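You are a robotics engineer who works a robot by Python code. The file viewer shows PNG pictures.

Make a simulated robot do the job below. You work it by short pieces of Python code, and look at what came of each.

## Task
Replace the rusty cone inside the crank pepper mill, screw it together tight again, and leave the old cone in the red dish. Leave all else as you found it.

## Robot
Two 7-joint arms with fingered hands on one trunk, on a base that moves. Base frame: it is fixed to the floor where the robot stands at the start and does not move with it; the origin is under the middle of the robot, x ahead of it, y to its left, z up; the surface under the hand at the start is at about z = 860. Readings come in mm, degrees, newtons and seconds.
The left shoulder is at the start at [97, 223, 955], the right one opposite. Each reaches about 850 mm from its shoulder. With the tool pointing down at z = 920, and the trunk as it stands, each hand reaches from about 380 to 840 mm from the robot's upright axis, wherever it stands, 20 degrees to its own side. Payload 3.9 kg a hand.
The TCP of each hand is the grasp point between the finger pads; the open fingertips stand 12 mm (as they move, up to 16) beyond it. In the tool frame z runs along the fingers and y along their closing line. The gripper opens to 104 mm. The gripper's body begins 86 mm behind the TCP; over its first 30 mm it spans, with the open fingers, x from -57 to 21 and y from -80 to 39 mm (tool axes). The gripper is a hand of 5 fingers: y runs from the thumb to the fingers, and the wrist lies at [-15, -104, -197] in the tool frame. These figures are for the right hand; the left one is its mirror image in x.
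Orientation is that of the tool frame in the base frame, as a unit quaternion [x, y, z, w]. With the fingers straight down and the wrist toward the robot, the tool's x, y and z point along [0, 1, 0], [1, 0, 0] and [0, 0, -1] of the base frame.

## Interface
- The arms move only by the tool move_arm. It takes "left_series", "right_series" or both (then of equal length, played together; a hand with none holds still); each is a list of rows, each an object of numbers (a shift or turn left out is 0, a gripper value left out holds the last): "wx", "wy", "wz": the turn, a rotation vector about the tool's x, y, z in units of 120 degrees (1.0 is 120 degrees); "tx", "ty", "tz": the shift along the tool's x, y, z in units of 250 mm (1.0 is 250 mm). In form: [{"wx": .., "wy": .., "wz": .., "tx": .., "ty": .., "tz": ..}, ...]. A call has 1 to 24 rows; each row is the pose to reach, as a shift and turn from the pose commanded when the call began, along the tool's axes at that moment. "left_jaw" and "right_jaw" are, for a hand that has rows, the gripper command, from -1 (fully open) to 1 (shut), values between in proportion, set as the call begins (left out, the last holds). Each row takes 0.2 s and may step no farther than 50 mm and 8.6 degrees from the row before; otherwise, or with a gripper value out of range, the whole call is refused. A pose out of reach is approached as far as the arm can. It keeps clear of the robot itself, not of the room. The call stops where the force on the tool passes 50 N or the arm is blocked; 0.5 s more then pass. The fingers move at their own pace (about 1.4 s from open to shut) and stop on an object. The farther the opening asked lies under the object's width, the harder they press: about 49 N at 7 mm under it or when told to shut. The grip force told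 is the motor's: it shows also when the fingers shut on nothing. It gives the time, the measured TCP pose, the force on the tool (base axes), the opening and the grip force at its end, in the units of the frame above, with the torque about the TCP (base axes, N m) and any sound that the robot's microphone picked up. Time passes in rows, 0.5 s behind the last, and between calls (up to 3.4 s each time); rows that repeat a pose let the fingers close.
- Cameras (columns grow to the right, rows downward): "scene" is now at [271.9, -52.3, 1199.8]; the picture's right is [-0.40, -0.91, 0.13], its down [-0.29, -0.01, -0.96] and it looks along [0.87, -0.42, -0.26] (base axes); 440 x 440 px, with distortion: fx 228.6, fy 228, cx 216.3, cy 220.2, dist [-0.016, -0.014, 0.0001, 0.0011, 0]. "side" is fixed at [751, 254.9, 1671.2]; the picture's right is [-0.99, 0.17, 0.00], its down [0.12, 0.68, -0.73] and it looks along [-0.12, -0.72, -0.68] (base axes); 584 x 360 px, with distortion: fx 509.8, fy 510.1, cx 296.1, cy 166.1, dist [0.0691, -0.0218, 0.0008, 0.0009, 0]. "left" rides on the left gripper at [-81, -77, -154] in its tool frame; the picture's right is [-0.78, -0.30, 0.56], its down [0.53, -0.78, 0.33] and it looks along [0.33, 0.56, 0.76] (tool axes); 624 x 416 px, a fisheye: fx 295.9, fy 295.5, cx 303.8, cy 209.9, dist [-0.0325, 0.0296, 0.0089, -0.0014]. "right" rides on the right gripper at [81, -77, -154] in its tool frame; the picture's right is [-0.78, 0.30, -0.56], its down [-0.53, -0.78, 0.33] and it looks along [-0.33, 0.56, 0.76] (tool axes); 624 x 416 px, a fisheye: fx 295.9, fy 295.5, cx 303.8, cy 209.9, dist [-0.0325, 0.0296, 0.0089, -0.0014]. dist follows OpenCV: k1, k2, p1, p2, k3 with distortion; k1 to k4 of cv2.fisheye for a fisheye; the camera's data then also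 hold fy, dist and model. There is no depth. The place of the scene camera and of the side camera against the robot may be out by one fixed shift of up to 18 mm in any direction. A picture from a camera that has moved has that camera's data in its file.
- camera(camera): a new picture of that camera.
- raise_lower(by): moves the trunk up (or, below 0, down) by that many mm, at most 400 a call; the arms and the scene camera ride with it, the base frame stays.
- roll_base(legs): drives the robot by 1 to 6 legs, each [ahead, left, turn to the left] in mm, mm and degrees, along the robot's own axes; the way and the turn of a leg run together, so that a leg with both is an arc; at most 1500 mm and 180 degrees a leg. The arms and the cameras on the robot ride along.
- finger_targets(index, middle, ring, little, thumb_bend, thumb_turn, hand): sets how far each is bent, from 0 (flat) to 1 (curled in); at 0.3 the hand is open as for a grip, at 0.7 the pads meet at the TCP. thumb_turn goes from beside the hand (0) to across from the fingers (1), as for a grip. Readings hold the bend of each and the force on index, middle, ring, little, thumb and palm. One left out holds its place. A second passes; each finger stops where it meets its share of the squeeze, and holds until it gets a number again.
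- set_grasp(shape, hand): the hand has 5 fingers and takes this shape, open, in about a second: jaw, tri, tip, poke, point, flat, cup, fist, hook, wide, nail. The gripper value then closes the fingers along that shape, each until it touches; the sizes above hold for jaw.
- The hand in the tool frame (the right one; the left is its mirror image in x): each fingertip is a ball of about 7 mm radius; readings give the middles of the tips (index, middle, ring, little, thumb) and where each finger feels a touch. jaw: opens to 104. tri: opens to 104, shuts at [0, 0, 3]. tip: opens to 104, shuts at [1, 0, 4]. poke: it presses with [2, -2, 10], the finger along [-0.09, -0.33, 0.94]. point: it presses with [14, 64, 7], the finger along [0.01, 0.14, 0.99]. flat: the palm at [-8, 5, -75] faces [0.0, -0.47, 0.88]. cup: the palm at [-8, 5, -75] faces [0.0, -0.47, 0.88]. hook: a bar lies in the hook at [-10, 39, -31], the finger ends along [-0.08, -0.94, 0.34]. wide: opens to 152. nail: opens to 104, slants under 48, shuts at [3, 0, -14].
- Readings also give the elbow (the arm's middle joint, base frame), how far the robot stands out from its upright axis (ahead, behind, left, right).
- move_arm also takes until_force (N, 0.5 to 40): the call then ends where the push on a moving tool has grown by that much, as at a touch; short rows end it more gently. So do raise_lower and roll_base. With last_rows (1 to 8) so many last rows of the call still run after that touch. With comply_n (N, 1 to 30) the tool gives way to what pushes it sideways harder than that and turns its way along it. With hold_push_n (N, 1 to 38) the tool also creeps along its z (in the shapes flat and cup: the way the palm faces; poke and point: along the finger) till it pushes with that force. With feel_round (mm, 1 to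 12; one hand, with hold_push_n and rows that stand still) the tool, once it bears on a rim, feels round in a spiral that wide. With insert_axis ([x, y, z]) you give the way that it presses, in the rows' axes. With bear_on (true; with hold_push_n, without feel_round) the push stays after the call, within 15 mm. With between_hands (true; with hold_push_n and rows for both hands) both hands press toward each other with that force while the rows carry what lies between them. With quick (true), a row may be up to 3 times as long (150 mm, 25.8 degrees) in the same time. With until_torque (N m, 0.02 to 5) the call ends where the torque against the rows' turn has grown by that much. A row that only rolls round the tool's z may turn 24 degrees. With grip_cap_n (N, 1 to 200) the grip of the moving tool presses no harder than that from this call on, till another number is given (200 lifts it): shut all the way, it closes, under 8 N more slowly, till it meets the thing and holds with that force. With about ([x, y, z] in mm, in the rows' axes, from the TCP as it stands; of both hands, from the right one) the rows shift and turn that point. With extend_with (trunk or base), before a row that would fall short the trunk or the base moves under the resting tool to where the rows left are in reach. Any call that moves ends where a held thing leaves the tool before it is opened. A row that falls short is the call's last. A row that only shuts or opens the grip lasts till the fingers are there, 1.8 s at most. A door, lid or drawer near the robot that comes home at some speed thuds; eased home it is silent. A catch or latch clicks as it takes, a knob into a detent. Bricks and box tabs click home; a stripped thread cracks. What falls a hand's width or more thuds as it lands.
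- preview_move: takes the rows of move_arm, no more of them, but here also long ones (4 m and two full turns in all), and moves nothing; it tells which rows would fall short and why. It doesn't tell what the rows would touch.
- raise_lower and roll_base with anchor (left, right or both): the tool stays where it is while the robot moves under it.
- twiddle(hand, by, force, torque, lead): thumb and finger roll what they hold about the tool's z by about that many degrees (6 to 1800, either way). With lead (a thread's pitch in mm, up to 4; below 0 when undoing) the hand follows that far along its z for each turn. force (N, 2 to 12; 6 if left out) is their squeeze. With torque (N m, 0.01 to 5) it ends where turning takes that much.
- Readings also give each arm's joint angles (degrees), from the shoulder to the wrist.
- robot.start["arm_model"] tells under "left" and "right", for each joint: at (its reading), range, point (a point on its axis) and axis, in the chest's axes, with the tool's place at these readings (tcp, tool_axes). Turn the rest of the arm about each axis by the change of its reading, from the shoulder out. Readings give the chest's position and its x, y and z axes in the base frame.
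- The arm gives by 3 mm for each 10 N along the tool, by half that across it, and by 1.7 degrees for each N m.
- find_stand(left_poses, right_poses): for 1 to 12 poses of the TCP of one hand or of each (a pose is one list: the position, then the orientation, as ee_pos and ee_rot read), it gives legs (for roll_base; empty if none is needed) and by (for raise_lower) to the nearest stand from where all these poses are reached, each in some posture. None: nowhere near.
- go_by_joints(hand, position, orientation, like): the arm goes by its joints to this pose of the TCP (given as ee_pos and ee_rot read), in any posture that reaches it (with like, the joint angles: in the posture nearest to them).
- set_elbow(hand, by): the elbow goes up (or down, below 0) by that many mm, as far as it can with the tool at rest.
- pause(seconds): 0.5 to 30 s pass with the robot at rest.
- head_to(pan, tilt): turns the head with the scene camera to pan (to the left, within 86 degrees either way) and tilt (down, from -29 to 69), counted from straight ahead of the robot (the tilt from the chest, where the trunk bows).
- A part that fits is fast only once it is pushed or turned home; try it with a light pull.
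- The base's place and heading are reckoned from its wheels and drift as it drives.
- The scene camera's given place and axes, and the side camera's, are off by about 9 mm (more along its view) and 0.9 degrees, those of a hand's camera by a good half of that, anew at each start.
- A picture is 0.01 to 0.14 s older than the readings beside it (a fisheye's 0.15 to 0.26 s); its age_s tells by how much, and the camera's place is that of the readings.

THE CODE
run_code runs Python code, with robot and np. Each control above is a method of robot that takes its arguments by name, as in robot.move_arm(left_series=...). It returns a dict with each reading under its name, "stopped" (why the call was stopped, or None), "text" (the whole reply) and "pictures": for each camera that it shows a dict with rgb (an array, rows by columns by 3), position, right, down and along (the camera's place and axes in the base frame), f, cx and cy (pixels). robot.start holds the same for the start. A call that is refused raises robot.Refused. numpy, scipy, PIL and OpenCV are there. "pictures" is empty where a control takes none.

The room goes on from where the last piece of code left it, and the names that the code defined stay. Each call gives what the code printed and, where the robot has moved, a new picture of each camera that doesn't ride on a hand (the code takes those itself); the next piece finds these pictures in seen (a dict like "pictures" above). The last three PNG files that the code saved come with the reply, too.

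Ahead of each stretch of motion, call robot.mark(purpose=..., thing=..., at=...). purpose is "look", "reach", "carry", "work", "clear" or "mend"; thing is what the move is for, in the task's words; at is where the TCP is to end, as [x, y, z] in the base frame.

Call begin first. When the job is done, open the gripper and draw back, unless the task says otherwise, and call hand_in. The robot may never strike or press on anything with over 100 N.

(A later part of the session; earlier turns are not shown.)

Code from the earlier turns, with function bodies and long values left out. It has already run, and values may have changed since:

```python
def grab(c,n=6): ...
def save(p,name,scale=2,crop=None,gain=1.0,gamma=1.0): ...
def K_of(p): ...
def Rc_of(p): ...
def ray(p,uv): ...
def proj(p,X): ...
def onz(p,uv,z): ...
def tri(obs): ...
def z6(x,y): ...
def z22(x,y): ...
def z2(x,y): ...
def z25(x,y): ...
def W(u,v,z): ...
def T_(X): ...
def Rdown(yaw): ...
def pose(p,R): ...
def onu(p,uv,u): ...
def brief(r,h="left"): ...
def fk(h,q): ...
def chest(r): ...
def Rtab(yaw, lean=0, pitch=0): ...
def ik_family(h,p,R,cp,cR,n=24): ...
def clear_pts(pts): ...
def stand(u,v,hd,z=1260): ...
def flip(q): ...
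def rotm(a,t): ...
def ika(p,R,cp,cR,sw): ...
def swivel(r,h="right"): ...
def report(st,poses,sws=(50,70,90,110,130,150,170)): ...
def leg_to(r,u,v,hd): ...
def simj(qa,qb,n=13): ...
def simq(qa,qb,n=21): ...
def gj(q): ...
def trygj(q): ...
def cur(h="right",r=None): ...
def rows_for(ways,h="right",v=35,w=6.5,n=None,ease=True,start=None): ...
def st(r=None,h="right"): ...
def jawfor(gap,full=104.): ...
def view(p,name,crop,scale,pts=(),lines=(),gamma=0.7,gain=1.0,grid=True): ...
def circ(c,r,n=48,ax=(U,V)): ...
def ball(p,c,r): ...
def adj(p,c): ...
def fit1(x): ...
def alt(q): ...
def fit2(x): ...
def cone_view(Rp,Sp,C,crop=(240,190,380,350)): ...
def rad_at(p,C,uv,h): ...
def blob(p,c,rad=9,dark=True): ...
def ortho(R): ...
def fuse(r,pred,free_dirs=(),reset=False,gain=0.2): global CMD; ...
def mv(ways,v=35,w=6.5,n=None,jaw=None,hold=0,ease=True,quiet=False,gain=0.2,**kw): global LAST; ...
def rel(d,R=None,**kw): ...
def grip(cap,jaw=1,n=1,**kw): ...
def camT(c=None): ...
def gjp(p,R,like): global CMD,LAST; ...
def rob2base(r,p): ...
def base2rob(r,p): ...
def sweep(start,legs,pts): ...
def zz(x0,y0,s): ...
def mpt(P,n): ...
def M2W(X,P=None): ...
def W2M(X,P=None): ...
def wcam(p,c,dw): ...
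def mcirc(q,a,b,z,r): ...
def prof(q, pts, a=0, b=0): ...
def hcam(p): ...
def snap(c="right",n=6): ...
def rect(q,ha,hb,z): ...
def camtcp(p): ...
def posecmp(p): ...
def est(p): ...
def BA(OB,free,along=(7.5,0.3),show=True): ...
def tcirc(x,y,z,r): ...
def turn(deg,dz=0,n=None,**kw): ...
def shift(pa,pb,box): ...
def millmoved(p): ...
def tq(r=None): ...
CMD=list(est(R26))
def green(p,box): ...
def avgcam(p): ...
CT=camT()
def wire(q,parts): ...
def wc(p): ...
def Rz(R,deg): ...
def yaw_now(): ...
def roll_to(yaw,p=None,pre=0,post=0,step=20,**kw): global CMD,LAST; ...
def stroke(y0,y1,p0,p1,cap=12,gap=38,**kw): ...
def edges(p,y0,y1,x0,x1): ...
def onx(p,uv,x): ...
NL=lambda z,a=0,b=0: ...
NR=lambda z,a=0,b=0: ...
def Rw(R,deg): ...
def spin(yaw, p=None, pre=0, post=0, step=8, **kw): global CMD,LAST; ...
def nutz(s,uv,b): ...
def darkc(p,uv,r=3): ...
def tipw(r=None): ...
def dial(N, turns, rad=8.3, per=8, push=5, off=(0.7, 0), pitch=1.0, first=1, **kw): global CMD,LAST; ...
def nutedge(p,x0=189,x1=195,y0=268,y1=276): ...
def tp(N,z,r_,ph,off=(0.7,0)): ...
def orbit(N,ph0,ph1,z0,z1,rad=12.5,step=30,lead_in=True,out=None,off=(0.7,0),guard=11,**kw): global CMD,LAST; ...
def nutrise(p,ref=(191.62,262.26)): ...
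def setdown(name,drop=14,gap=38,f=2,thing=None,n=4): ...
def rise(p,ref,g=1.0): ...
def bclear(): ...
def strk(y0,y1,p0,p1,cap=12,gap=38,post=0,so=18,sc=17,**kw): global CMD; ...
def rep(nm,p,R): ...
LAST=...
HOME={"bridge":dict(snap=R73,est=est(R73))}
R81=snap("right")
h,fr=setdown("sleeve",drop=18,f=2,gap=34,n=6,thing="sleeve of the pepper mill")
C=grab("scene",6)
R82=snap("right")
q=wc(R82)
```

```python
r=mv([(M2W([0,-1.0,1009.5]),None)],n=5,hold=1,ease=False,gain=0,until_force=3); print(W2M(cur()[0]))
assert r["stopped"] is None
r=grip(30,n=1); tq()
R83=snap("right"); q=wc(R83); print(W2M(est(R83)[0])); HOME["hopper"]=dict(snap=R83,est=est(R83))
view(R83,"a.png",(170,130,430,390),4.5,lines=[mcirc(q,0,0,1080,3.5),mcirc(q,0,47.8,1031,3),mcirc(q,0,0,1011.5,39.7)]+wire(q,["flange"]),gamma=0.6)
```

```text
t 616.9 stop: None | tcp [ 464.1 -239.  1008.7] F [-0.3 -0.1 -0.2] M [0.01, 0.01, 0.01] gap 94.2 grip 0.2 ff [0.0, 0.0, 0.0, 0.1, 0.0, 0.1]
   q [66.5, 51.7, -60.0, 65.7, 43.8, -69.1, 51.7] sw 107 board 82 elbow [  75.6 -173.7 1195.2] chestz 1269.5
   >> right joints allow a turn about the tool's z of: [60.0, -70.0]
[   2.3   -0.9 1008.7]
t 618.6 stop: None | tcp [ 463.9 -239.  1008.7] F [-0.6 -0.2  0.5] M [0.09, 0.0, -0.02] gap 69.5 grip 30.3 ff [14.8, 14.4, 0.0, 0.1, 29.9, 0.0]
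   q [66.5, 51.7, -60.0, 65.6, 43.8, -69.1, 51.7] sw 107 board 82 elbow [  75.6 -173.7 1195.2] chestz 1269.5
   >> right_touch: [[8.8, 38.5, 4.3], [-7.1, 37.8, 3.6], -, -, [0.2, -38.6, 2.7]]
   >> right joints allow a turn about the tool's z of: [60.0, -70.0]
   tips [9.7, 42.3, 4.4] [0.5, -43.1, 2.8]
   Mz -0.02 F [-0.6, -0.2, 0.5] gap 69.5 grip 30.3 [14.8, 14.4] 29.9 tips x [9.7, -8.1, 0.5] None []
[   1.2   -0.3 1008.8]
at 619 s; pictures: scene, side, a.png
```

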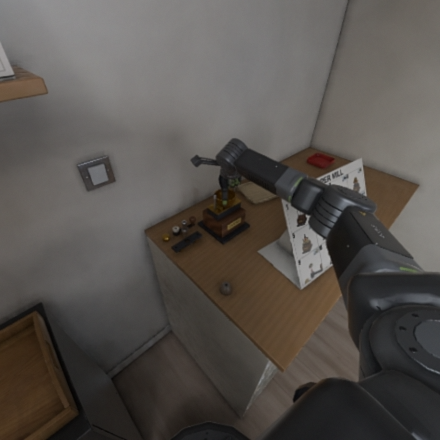

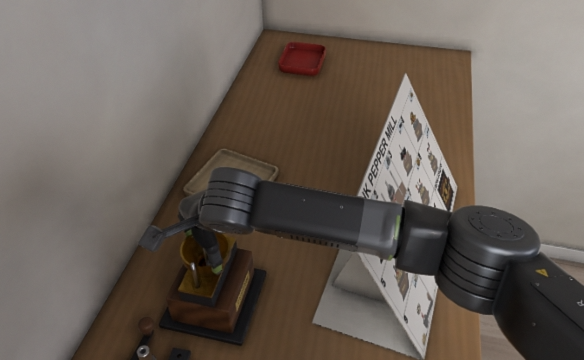

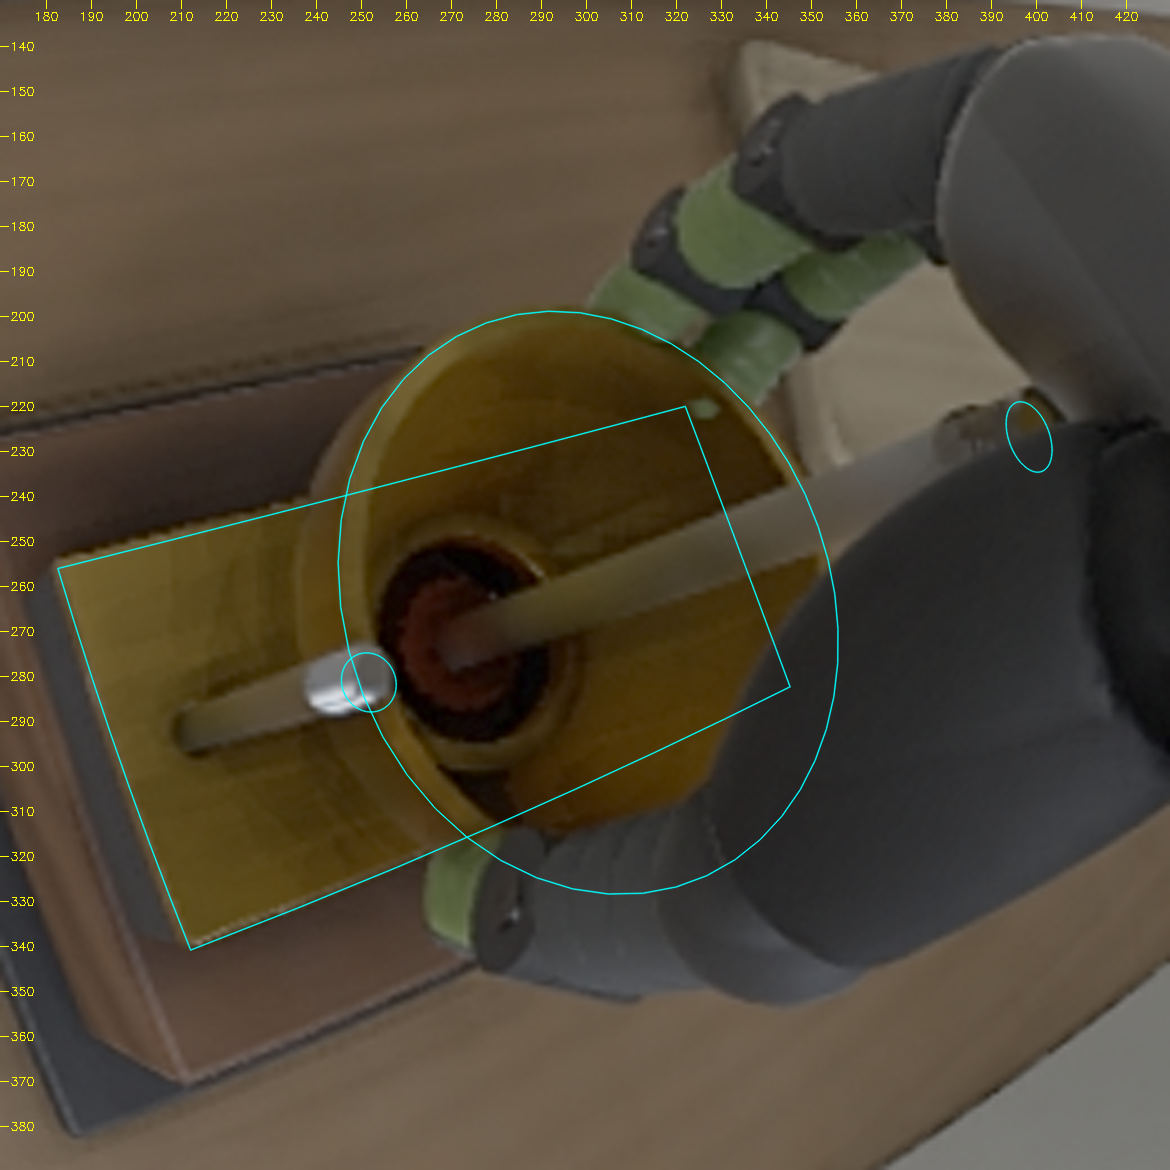

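```python
robot.mark(purpose="carry",thing="hopper of the pepper mill",at=W(408,-78,902).tolist())
r=mv([(M2W([-0.5,-0.8,1045]),None)],n=7,ease=False,gain=0,until_force=9); tq()
R84=snap("right"); q=wc(R84); print(W2M(est(R84)[0]))
view(R84,"a.png",(150,150,410,410),4.5,lines=[mcirc(q,0,0,1080,3.5),mcirc(q,0,47.8,1031,3)]+wire(q,["ring"]),gamma=0.6)
C=grab("scene",6); view(C,"c.png",(190,165,260,235),12,gamma=0.7)
```

```text
t 620.4 stop: None | tcp [ 461.4 -239.  1042.5] F [ 1.7  0.1 -3.5] M [-0.07, -0.04, -0.07] gap 68.4 grip 29.8 ff [15.8, 14.8, 0.0, 0.0, 29.9, 0.0]
   q [69.3, 52.5, -58.7, 67.5, 44.5, -73.2, 50.2] sw 109 board 101 elbow [  72.4 -176.5 1203.6] chestz 1269.5
   >> right_touch: [[9.2, 37.8, 3.6], [-8.2, 37.9, 3.7], -, -, [1.3, -38.5, 3.0]]
   >> right joints allow a turn about the tool's z of: [60.0, -70.0]
   Mz -0.07 F [1.7, 0.1, -3.5] gap 68.4 grip 29.8 [15.8, 14.8] 29.9 tips x [9.7, -8.1, 0.9] None []
[   0.    -0.4 1043. ]
at 620 s; pictures: scene, side, a.png, c.png
```

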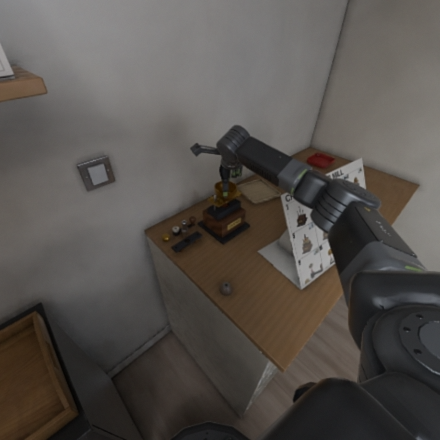

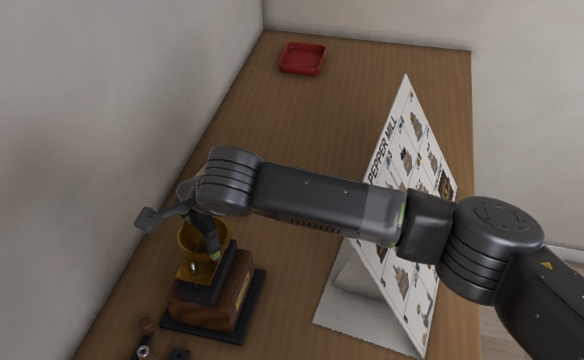

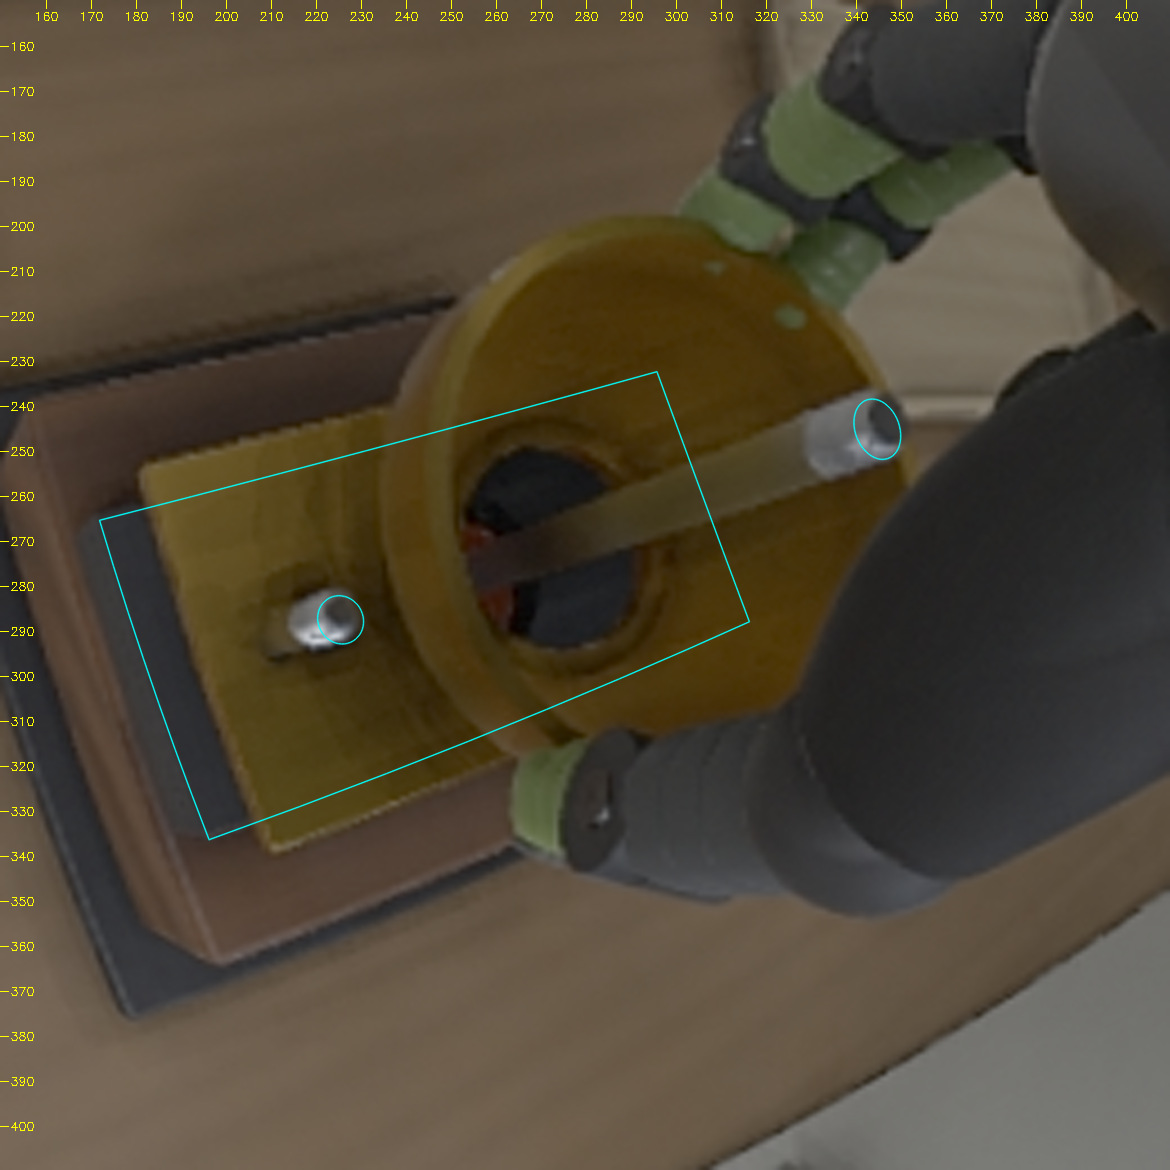

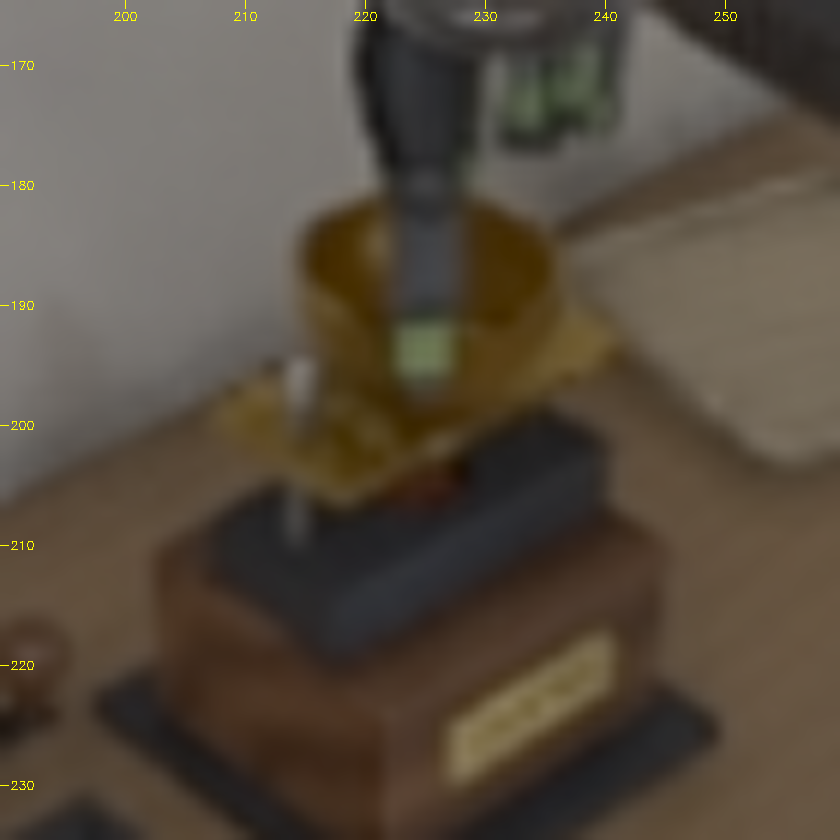

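```python
r=mv([(M2W([0,-0.8,1082]),None)],n=5,ease=False,gain=0,until_force=7); tq(); assert r["stopped"] is None
R85=snap("right"); HOME["hopper"]["off"]=R85
r=mv([(M2W([0,-0.8,1128]),None),(M2W([-8,10,1140]),None),(W(425,-135,1130),None),(W(408,-82,1050),None),(W(407,-78,960),None),(W(407,-78,916),None)],v=33,gain=0.3,hold=1); tq()
R86=snap("right"); q=wc(R86); print(T_(est(R86)[0]))
view(R86,"a.png",(100,90,460,410),3.5,gamma=0.6)
view(R85,"b.png",(150,150,410,410),4.5,lines=[mcirc(wc(R85),0,0,1080,3.5),mcirc(wc(R85),0,47.8,1031,3)]+wire(wc(R85),["ring"]),gamma=0.6)
S86=grab("side",8); view(S86,"s.png",(155,200,275,330),7,gamma=0.6)
```

```text
t 622.3 stop: None | tcp [ 462.1 -236.8 1081.5] F [-0.4  0.4 -2.4] M [0.03, 0.01, 0.04] gap 68.4 grip 29.6 ff [15.3, 14.8, 0.0, 0.1, 30.0, 0.0]
   q [72.9, 52.4, -57.4, 67.9, 45.2, -77.7, 48.1] sw 111 board 124 elbow [  77.  -176.2 1217.3] chestz 1269.5
   >> right_touch: [[8.7, 37.9, 2.9], [-7.8, 38.2, 4.2], -, -, [0.7, -39.1, 2.6]]
   >> right joints allow a turn about the tool's z of: [60.0, -70.0]
   Mz 0.04 F [-0.4, 0.4, -2.4] gap 68.4 grip 29.6 [15.3, 14.8] 30.0 tips x [9.7, -8.1, 1.4] None []
t 625.6 stop: None | tcp [406.9 -74.3 915.7] F [ 0.  -0.8 -2.3] M [0.0, 0.02, -0.03] gap 68.3 grip 29.8 ff [14.7, 15.1, 0.0, 0.0, 29.9, 0.0]
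   q [54.3, 49.8, -67.4, 93.1, 30.6, -78.8, 82.6] sw 102 board 134 elbow [  58.1 -164.3 1146.3] chestz 1272.1
   >> right_touch: [[9.6, 38.2, 4.4], [-8.5, 38.5, 3.8], -, -, [0.0, -39.1, 2.6]]
   >> right joints allow a turn about the tool's z of: [110.0, -150.0]
   Mz -0.03 F [0.0, -0.8, -2.3] gap 68.3 grip 29.8 [14.7, 15.1] 29.9 tips x [9.7, -8.5, 0.2] None []
[406.5 -74.8 915.4]
at 626 s; pictures: scene, side, a.png, b.png, s.png
```

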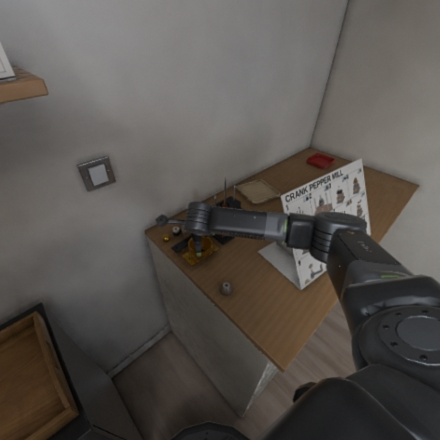

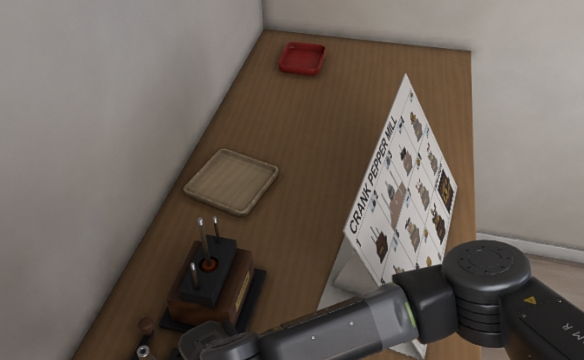

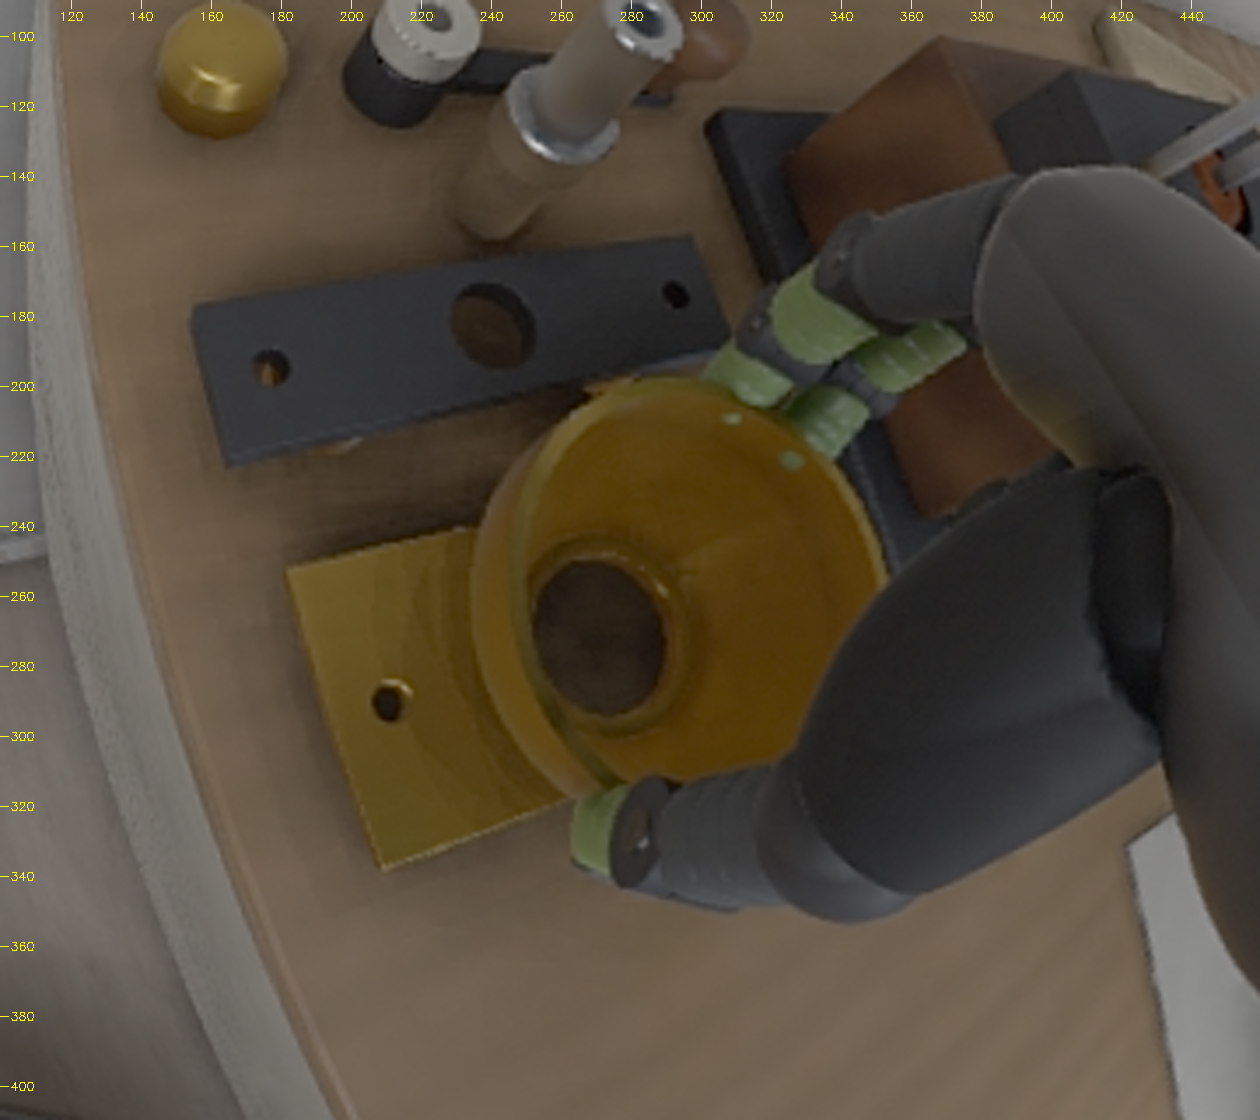

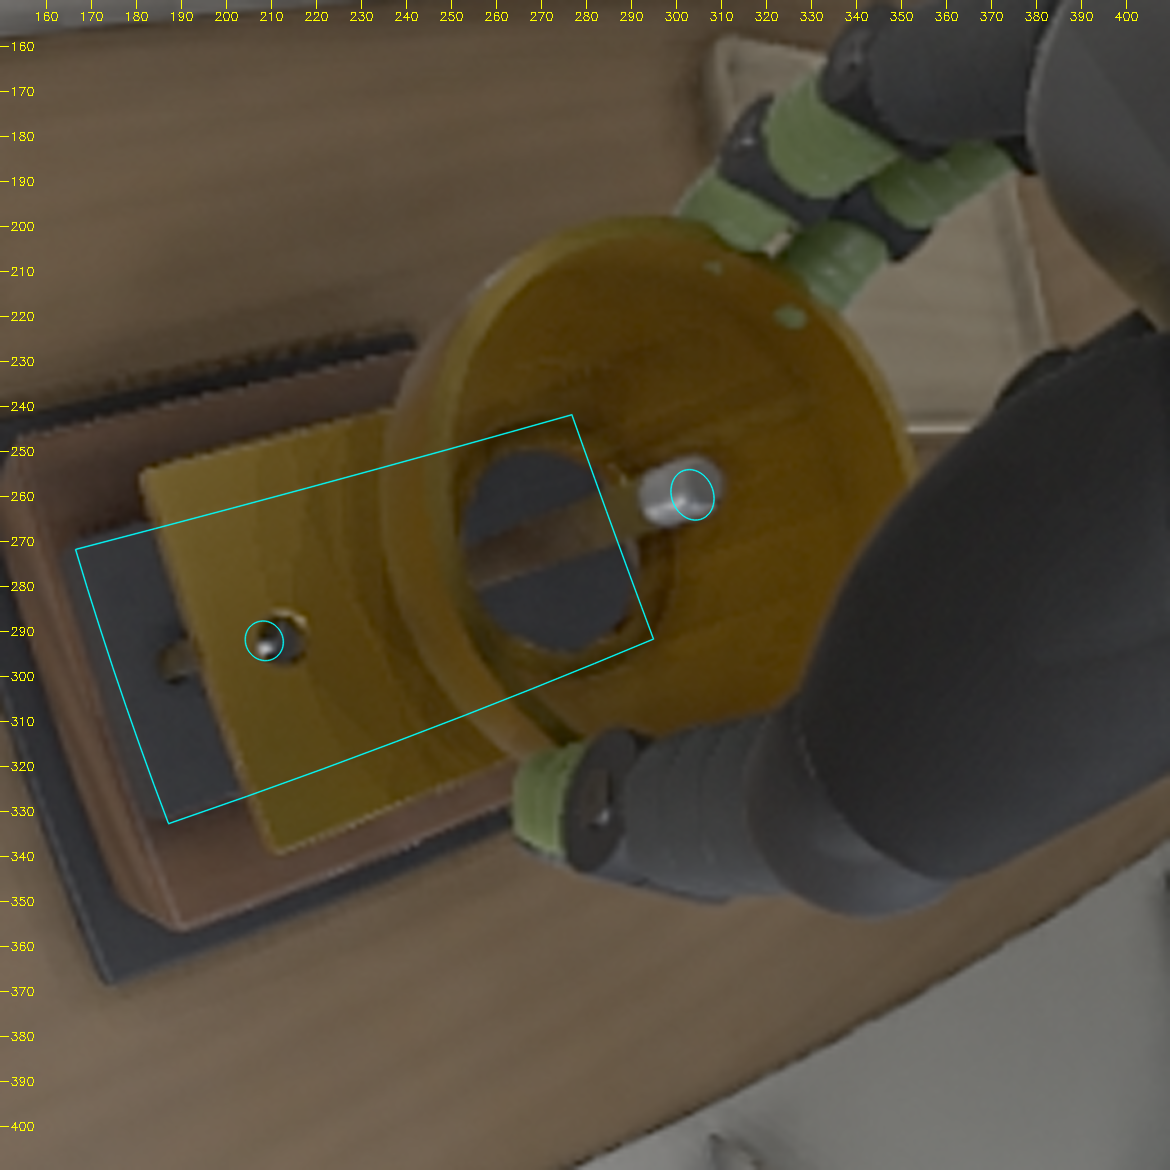

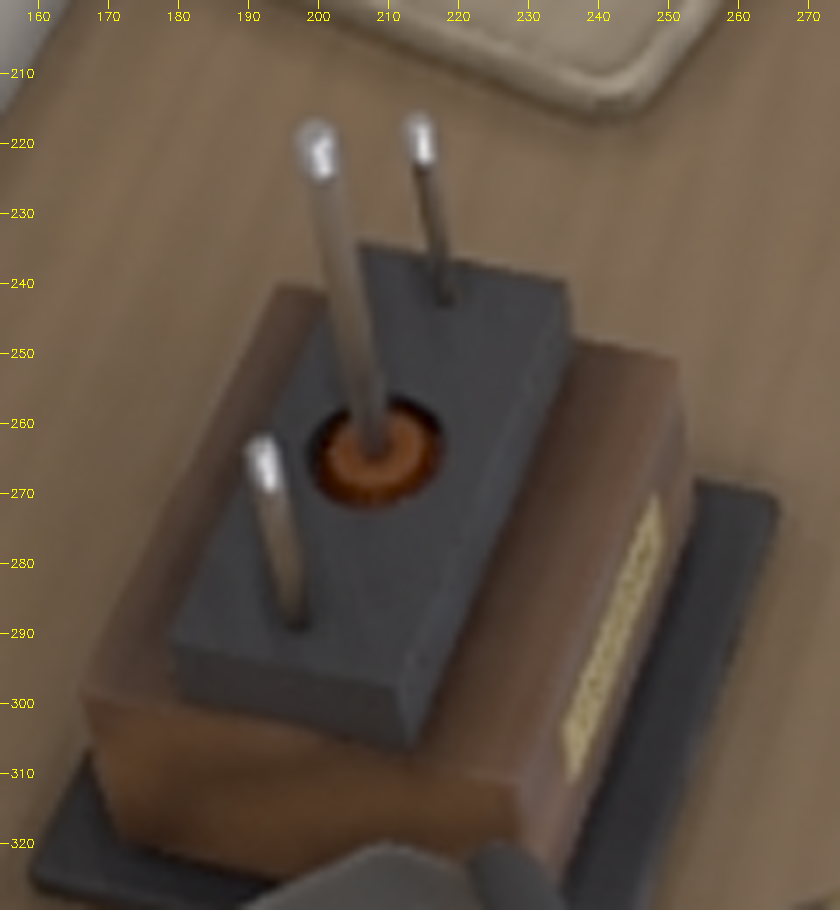

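```python
h,fr=setdown("hopper",drop=20,f=4,gap=96,n=6,thing="hopper of the pepper mill")
view(fr or h,"a.png",(100,90,460,410),3.5,gamma=0.6)
```

```text
t 627.3 stop: stopped in row 6 (right hand): the force on the tool changed by as much as was asked; the commanded pose now lies on the row's line, as far along as the tool got | tcp [406.4 -77.  904.9] F [-0.2  0.9 -1. ] M [-0.09, -0.04, 0.02] gap 67.6 grip 29.9 ff [14.6, 14.8, 0.1, 0.0, 29.4, 0.0]
   q [53.1, 49.2, -67.5, 91.8, 29.5, -77.4, 82.9] sw 102 board 133 elbow [  58.7 -164.8 1143.2] chestz 1272.1
   >> right_touch: [[8.8, 37.6, 3.8], [-8.4, 37.9, 3.7], -, -, [0.7, -39.3, 2.8]]
   >> right joints allow a turn about the tool's z of: [110.0, -140.0]
   >> stopped in row 6 (right hand): the force on the tool changed by as much as was asked; the commanded pose now lies on the row's line, as far along as the tool got
t 629.4 stop: None | tcp [407.1 -78.8 901.7] F [ 0.5  0.1 -0.2] M [0.02, -0.01, 0.0] gap 94.5 grip 0.1 ff [0.0, 0.0, 0.0, 0.0, 0.0, 0.0]
   q [53.1, 49.2, -67.4, 91.5, 29.6, -77.2, 82.7] sw 102 board 132 elbow [  56.7 -159.9 1139.1] chestz 1272.1
   >> right joints allow a turn about the tool's z of: [110.0, -140.0]
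   tips [9.3, 55.1, 4.3] [-0.3, -55.9, 2.5]
at 629 s; pictures: scene, side, a.png
```

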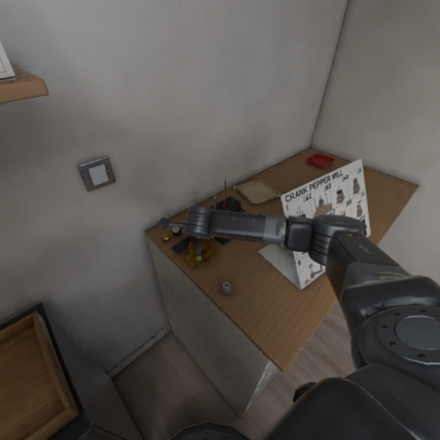

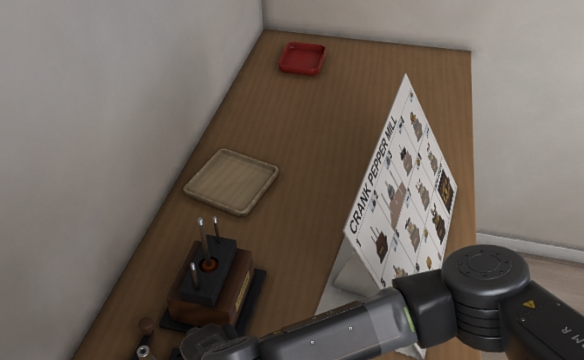

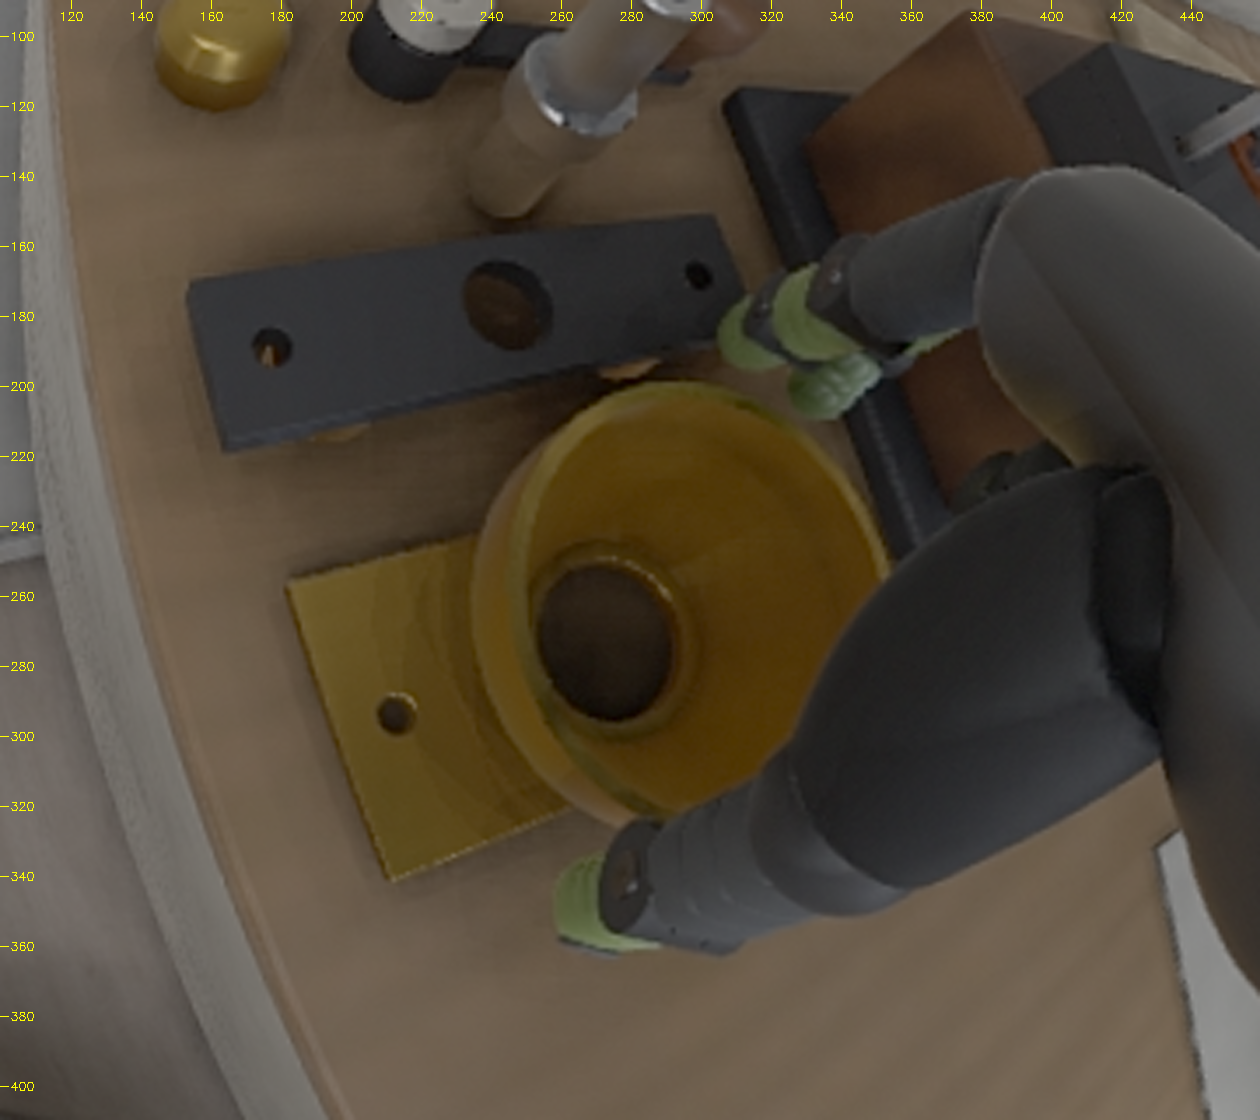

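```python
RR=Rtab(-89.3,36)
robot.mark(purpose="reach",thing="ring block of the pepper mill",at=M2W([0,0,959.5]).tolist())
ways=[(W(407,-79,945),None),(W(405,-120,1010),Rtab(-65,16)),(M2W([-52,30,1020]),Rtab(-84,32)),(M2W([-48,0,1008]),RR)]
print(robot.preview_move(right_series=rows_for(ways,"right",40,6.5,None,True,start=tuple(CMD)))["text"])
r=mv(ways,v=40,gain=0.3,jaw=-1,grip_cap_n=40)
LAST=robot.finger_targets(index=0.15,middle=0.15,thumb_bend=0.15,hand="right"); st(); print(LAST["right_fingertips"],LAST["right_bend"])
R87=snap("right"); q=wc(R87); print(W2M(est(R87)[0]))
view(R87,"a.png",(130,60,490,410),3.4,lines=[mcirc(q,0,0,1080,3.5),mcirc(q,0,47.8,1031,3),mcirc(q,0,-47.8,1031,3)]+wire(q,["ring","box"]),gamma=0.6)
S=grab("side",4); save(S,"s.png",scale=3,crop=(100,80,500,360),gamma=0.7)
```

```text
every row is in reach
right fingertips at the last pose, as now bent (base frame): [[756.0, -309.0, 1008.0], [742.0, -304.0, 997.0], [722.0, -228.0, 1035.0], [710.0, -222.0, 1034.0], [790.0, -203.0, 1004.0]]
t 633.0 stop: None | tcp [ 411.  -241.9 1005.6] F [-0.2  0.5  0.1] M [0.02, 0.01, 0.01] gap 97.7 grip 0.1 ff [0.0, 0.0, 0.0, 0.0, 0.1, 0.1]
   q [46.7, 64.6, -52.4, 93.3, 24.8, -72.2, 127.2] sw 100 board 77 elbow [ -14.4 -208.2 1173.1] chestz 1269.7
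   >> right joints allow a turn about the tool's z of: [130.0, -360.0]
t 633.9 stop: None | tcp [ 411.7 -242.3 1005.7] F [ 0.   0.2 -0.4] M [0.02, -0.01, -0.03] gap 132.0 grip 0.0 ff [0.0, 0.0, 0.0, 0.1, 0.0, 0.1]
   q [46.7, 64.5, -52.4, 93.2, 24.7, -72.1, 127.2] sw 100 board 77 elbow [ -14.4 -208.2 1173.1] chestz 1269.7
[[8.1, 74.8, -5.0], [-11.3, 85.4, -2.7], [-25.0, -6.8, -55.1], [-36.7, -7.8, -62.2], [-0.8, -70.7, -3.2]] [0.17, 0.15, 0.95, 0.96, 0.18, 0.97]
[ -50.1   -2.4 1004.9]
at 634 s; pictures: scene, side, a.png, s.png
```

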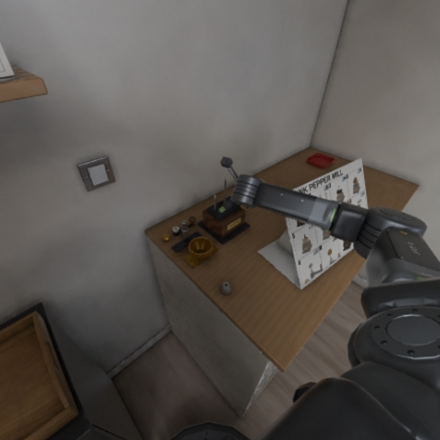

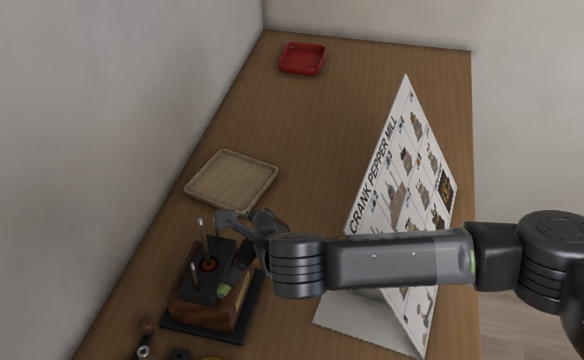

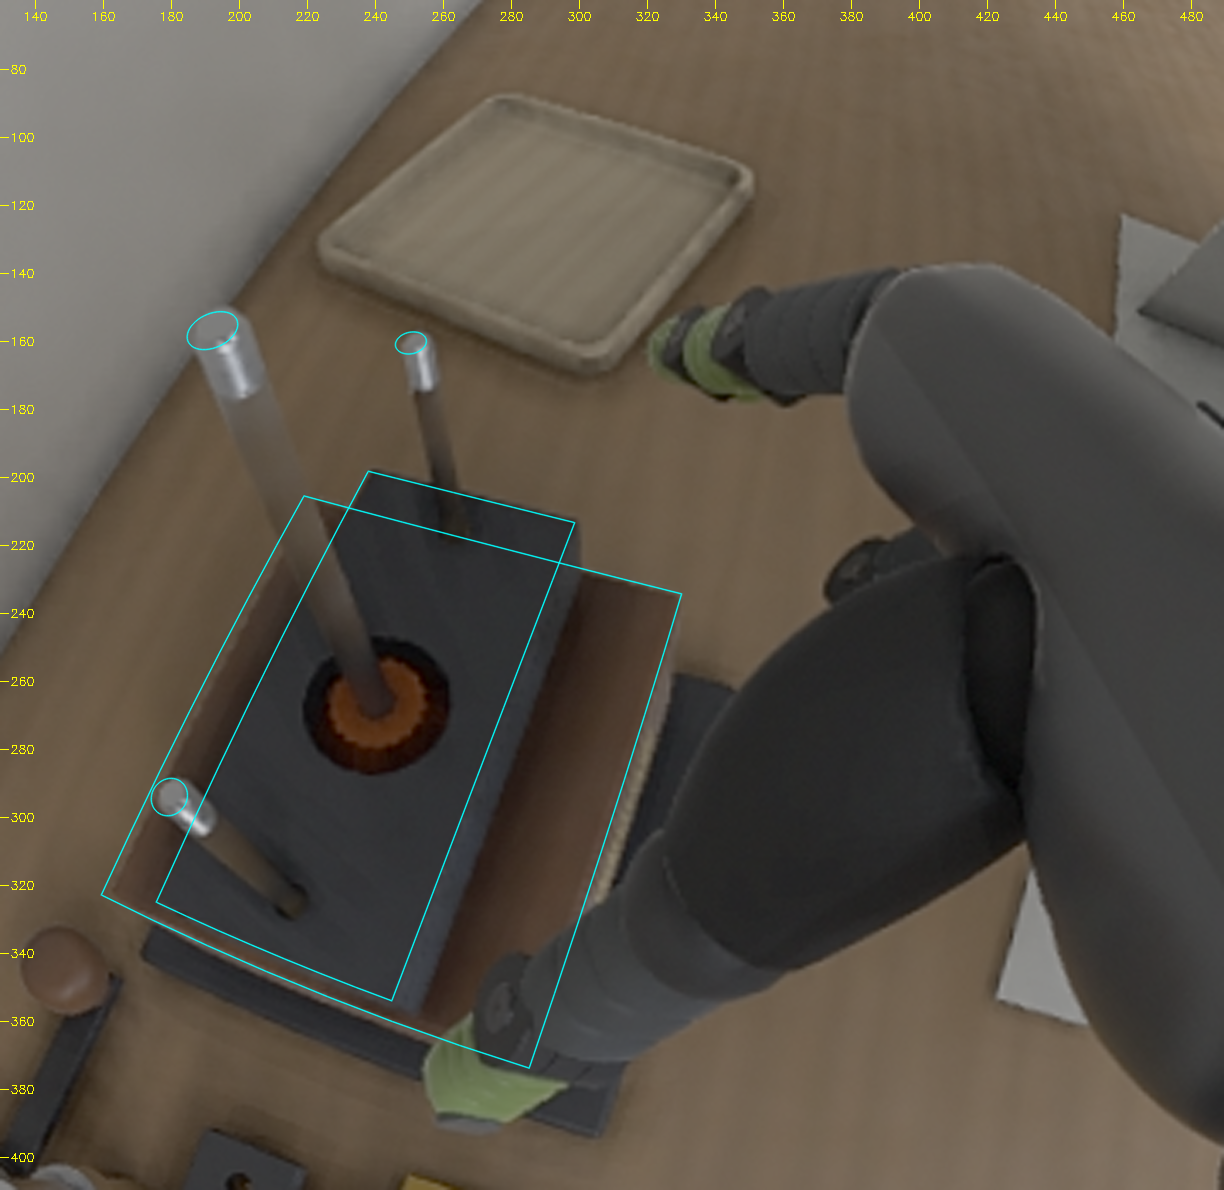

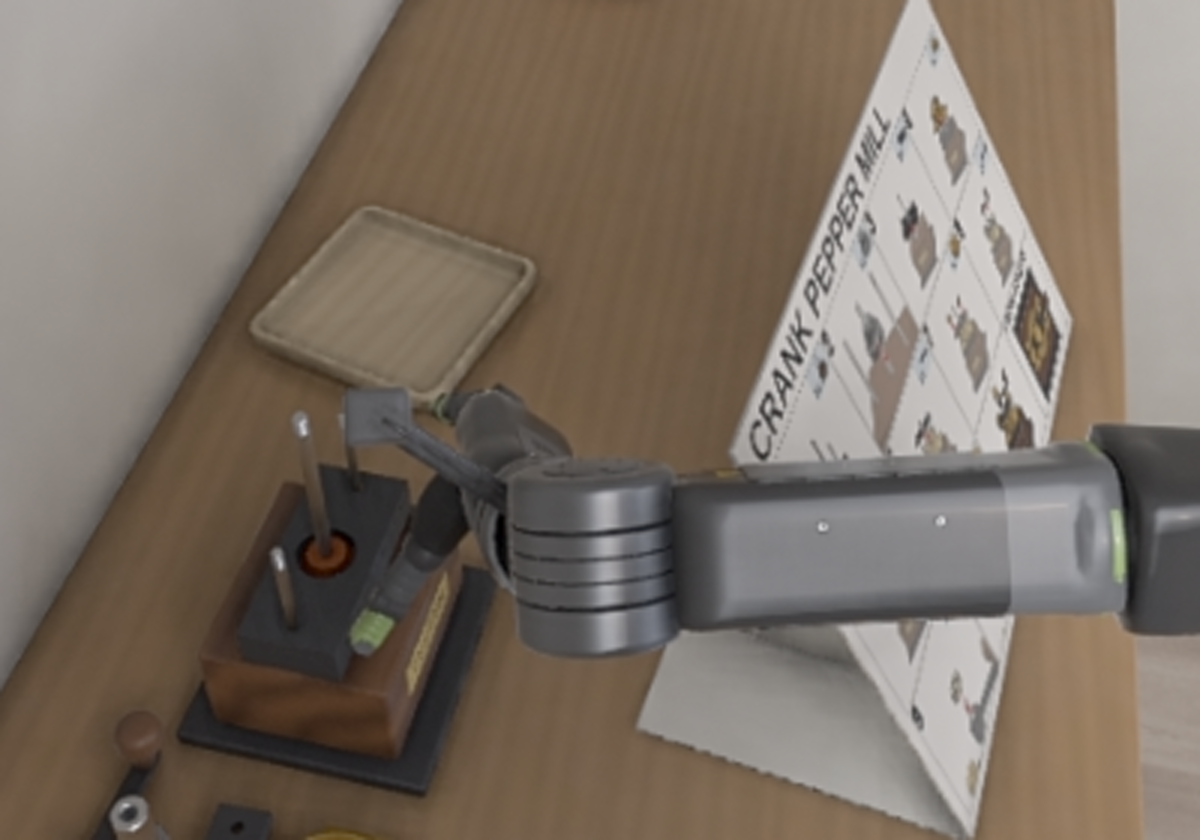

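```python
print(onx(CT,(277,353),9),onx(CT,(343,153),17),onx(CT,(331,155),16))
r=mv([(M2W([-22,3,985]),None),(M2W([-4,3,965]),None),(M2W([1,3,957.5]),None)],v=12,gain=0.3,hold=1,until_force=3); print(LAST["right_fingertips"],LAST["right_bend"])
R88=snap("right"); q=wc(R88); print(W2M(est(R88)[0]))
view(R88,"a.png",(190,100,430,410),4,lines=[mcirc(q,0,0,1080,3.5),mcirc(q,0,47.8,1031,3),mcirc(q,0,-47.8,1031,3)]+wire(q,["ring"]),gamma=0.6)
S=grab("side",4); save(S,"s.png",scale=5,crop=(140,170,340,340),gamma=0.7)
```

```text
[  9.  -60.2 -22.1] [ 17.   54.5 -36.8] [ 16.   65.4 -20.1]
t 637.3 stop: None | tcp [ 464.7 -236.   955. ] F [ 0.1 -0.1  1. ] M [-0.04, 0.0, -0.05] gap 132.4 grip 0.2 ff [0.2, 0.0, 0.0, 0.1, 0.1, 0.0]
   q [48.4, 52.7, -53.8, 77.3, 19.0, -66.5, 125.3] sw 105 board 74 elbow [  34.5 -172.9 1140.1] chestz 1269.7
   >> right_touch: [[13.7, 54.6, -26.7], -, -, -, -]
   >> right joints allow a turn about the tool's z of: [90.0, -150.0]
[[7.8, 75.5, -6.8], [-11.3, 85.4, -2.7], [-25.0, -6.8, -55.1], [-36.7, -7.8, -62.2], [-0.8, -70.7, -3.2]] [0.17, 0.15, 0.95, 0.96, 0.18, 0.97]
[  2.8   2.4 955.9]
at 637 s; pictures: scene, side, a.png, s.png
```

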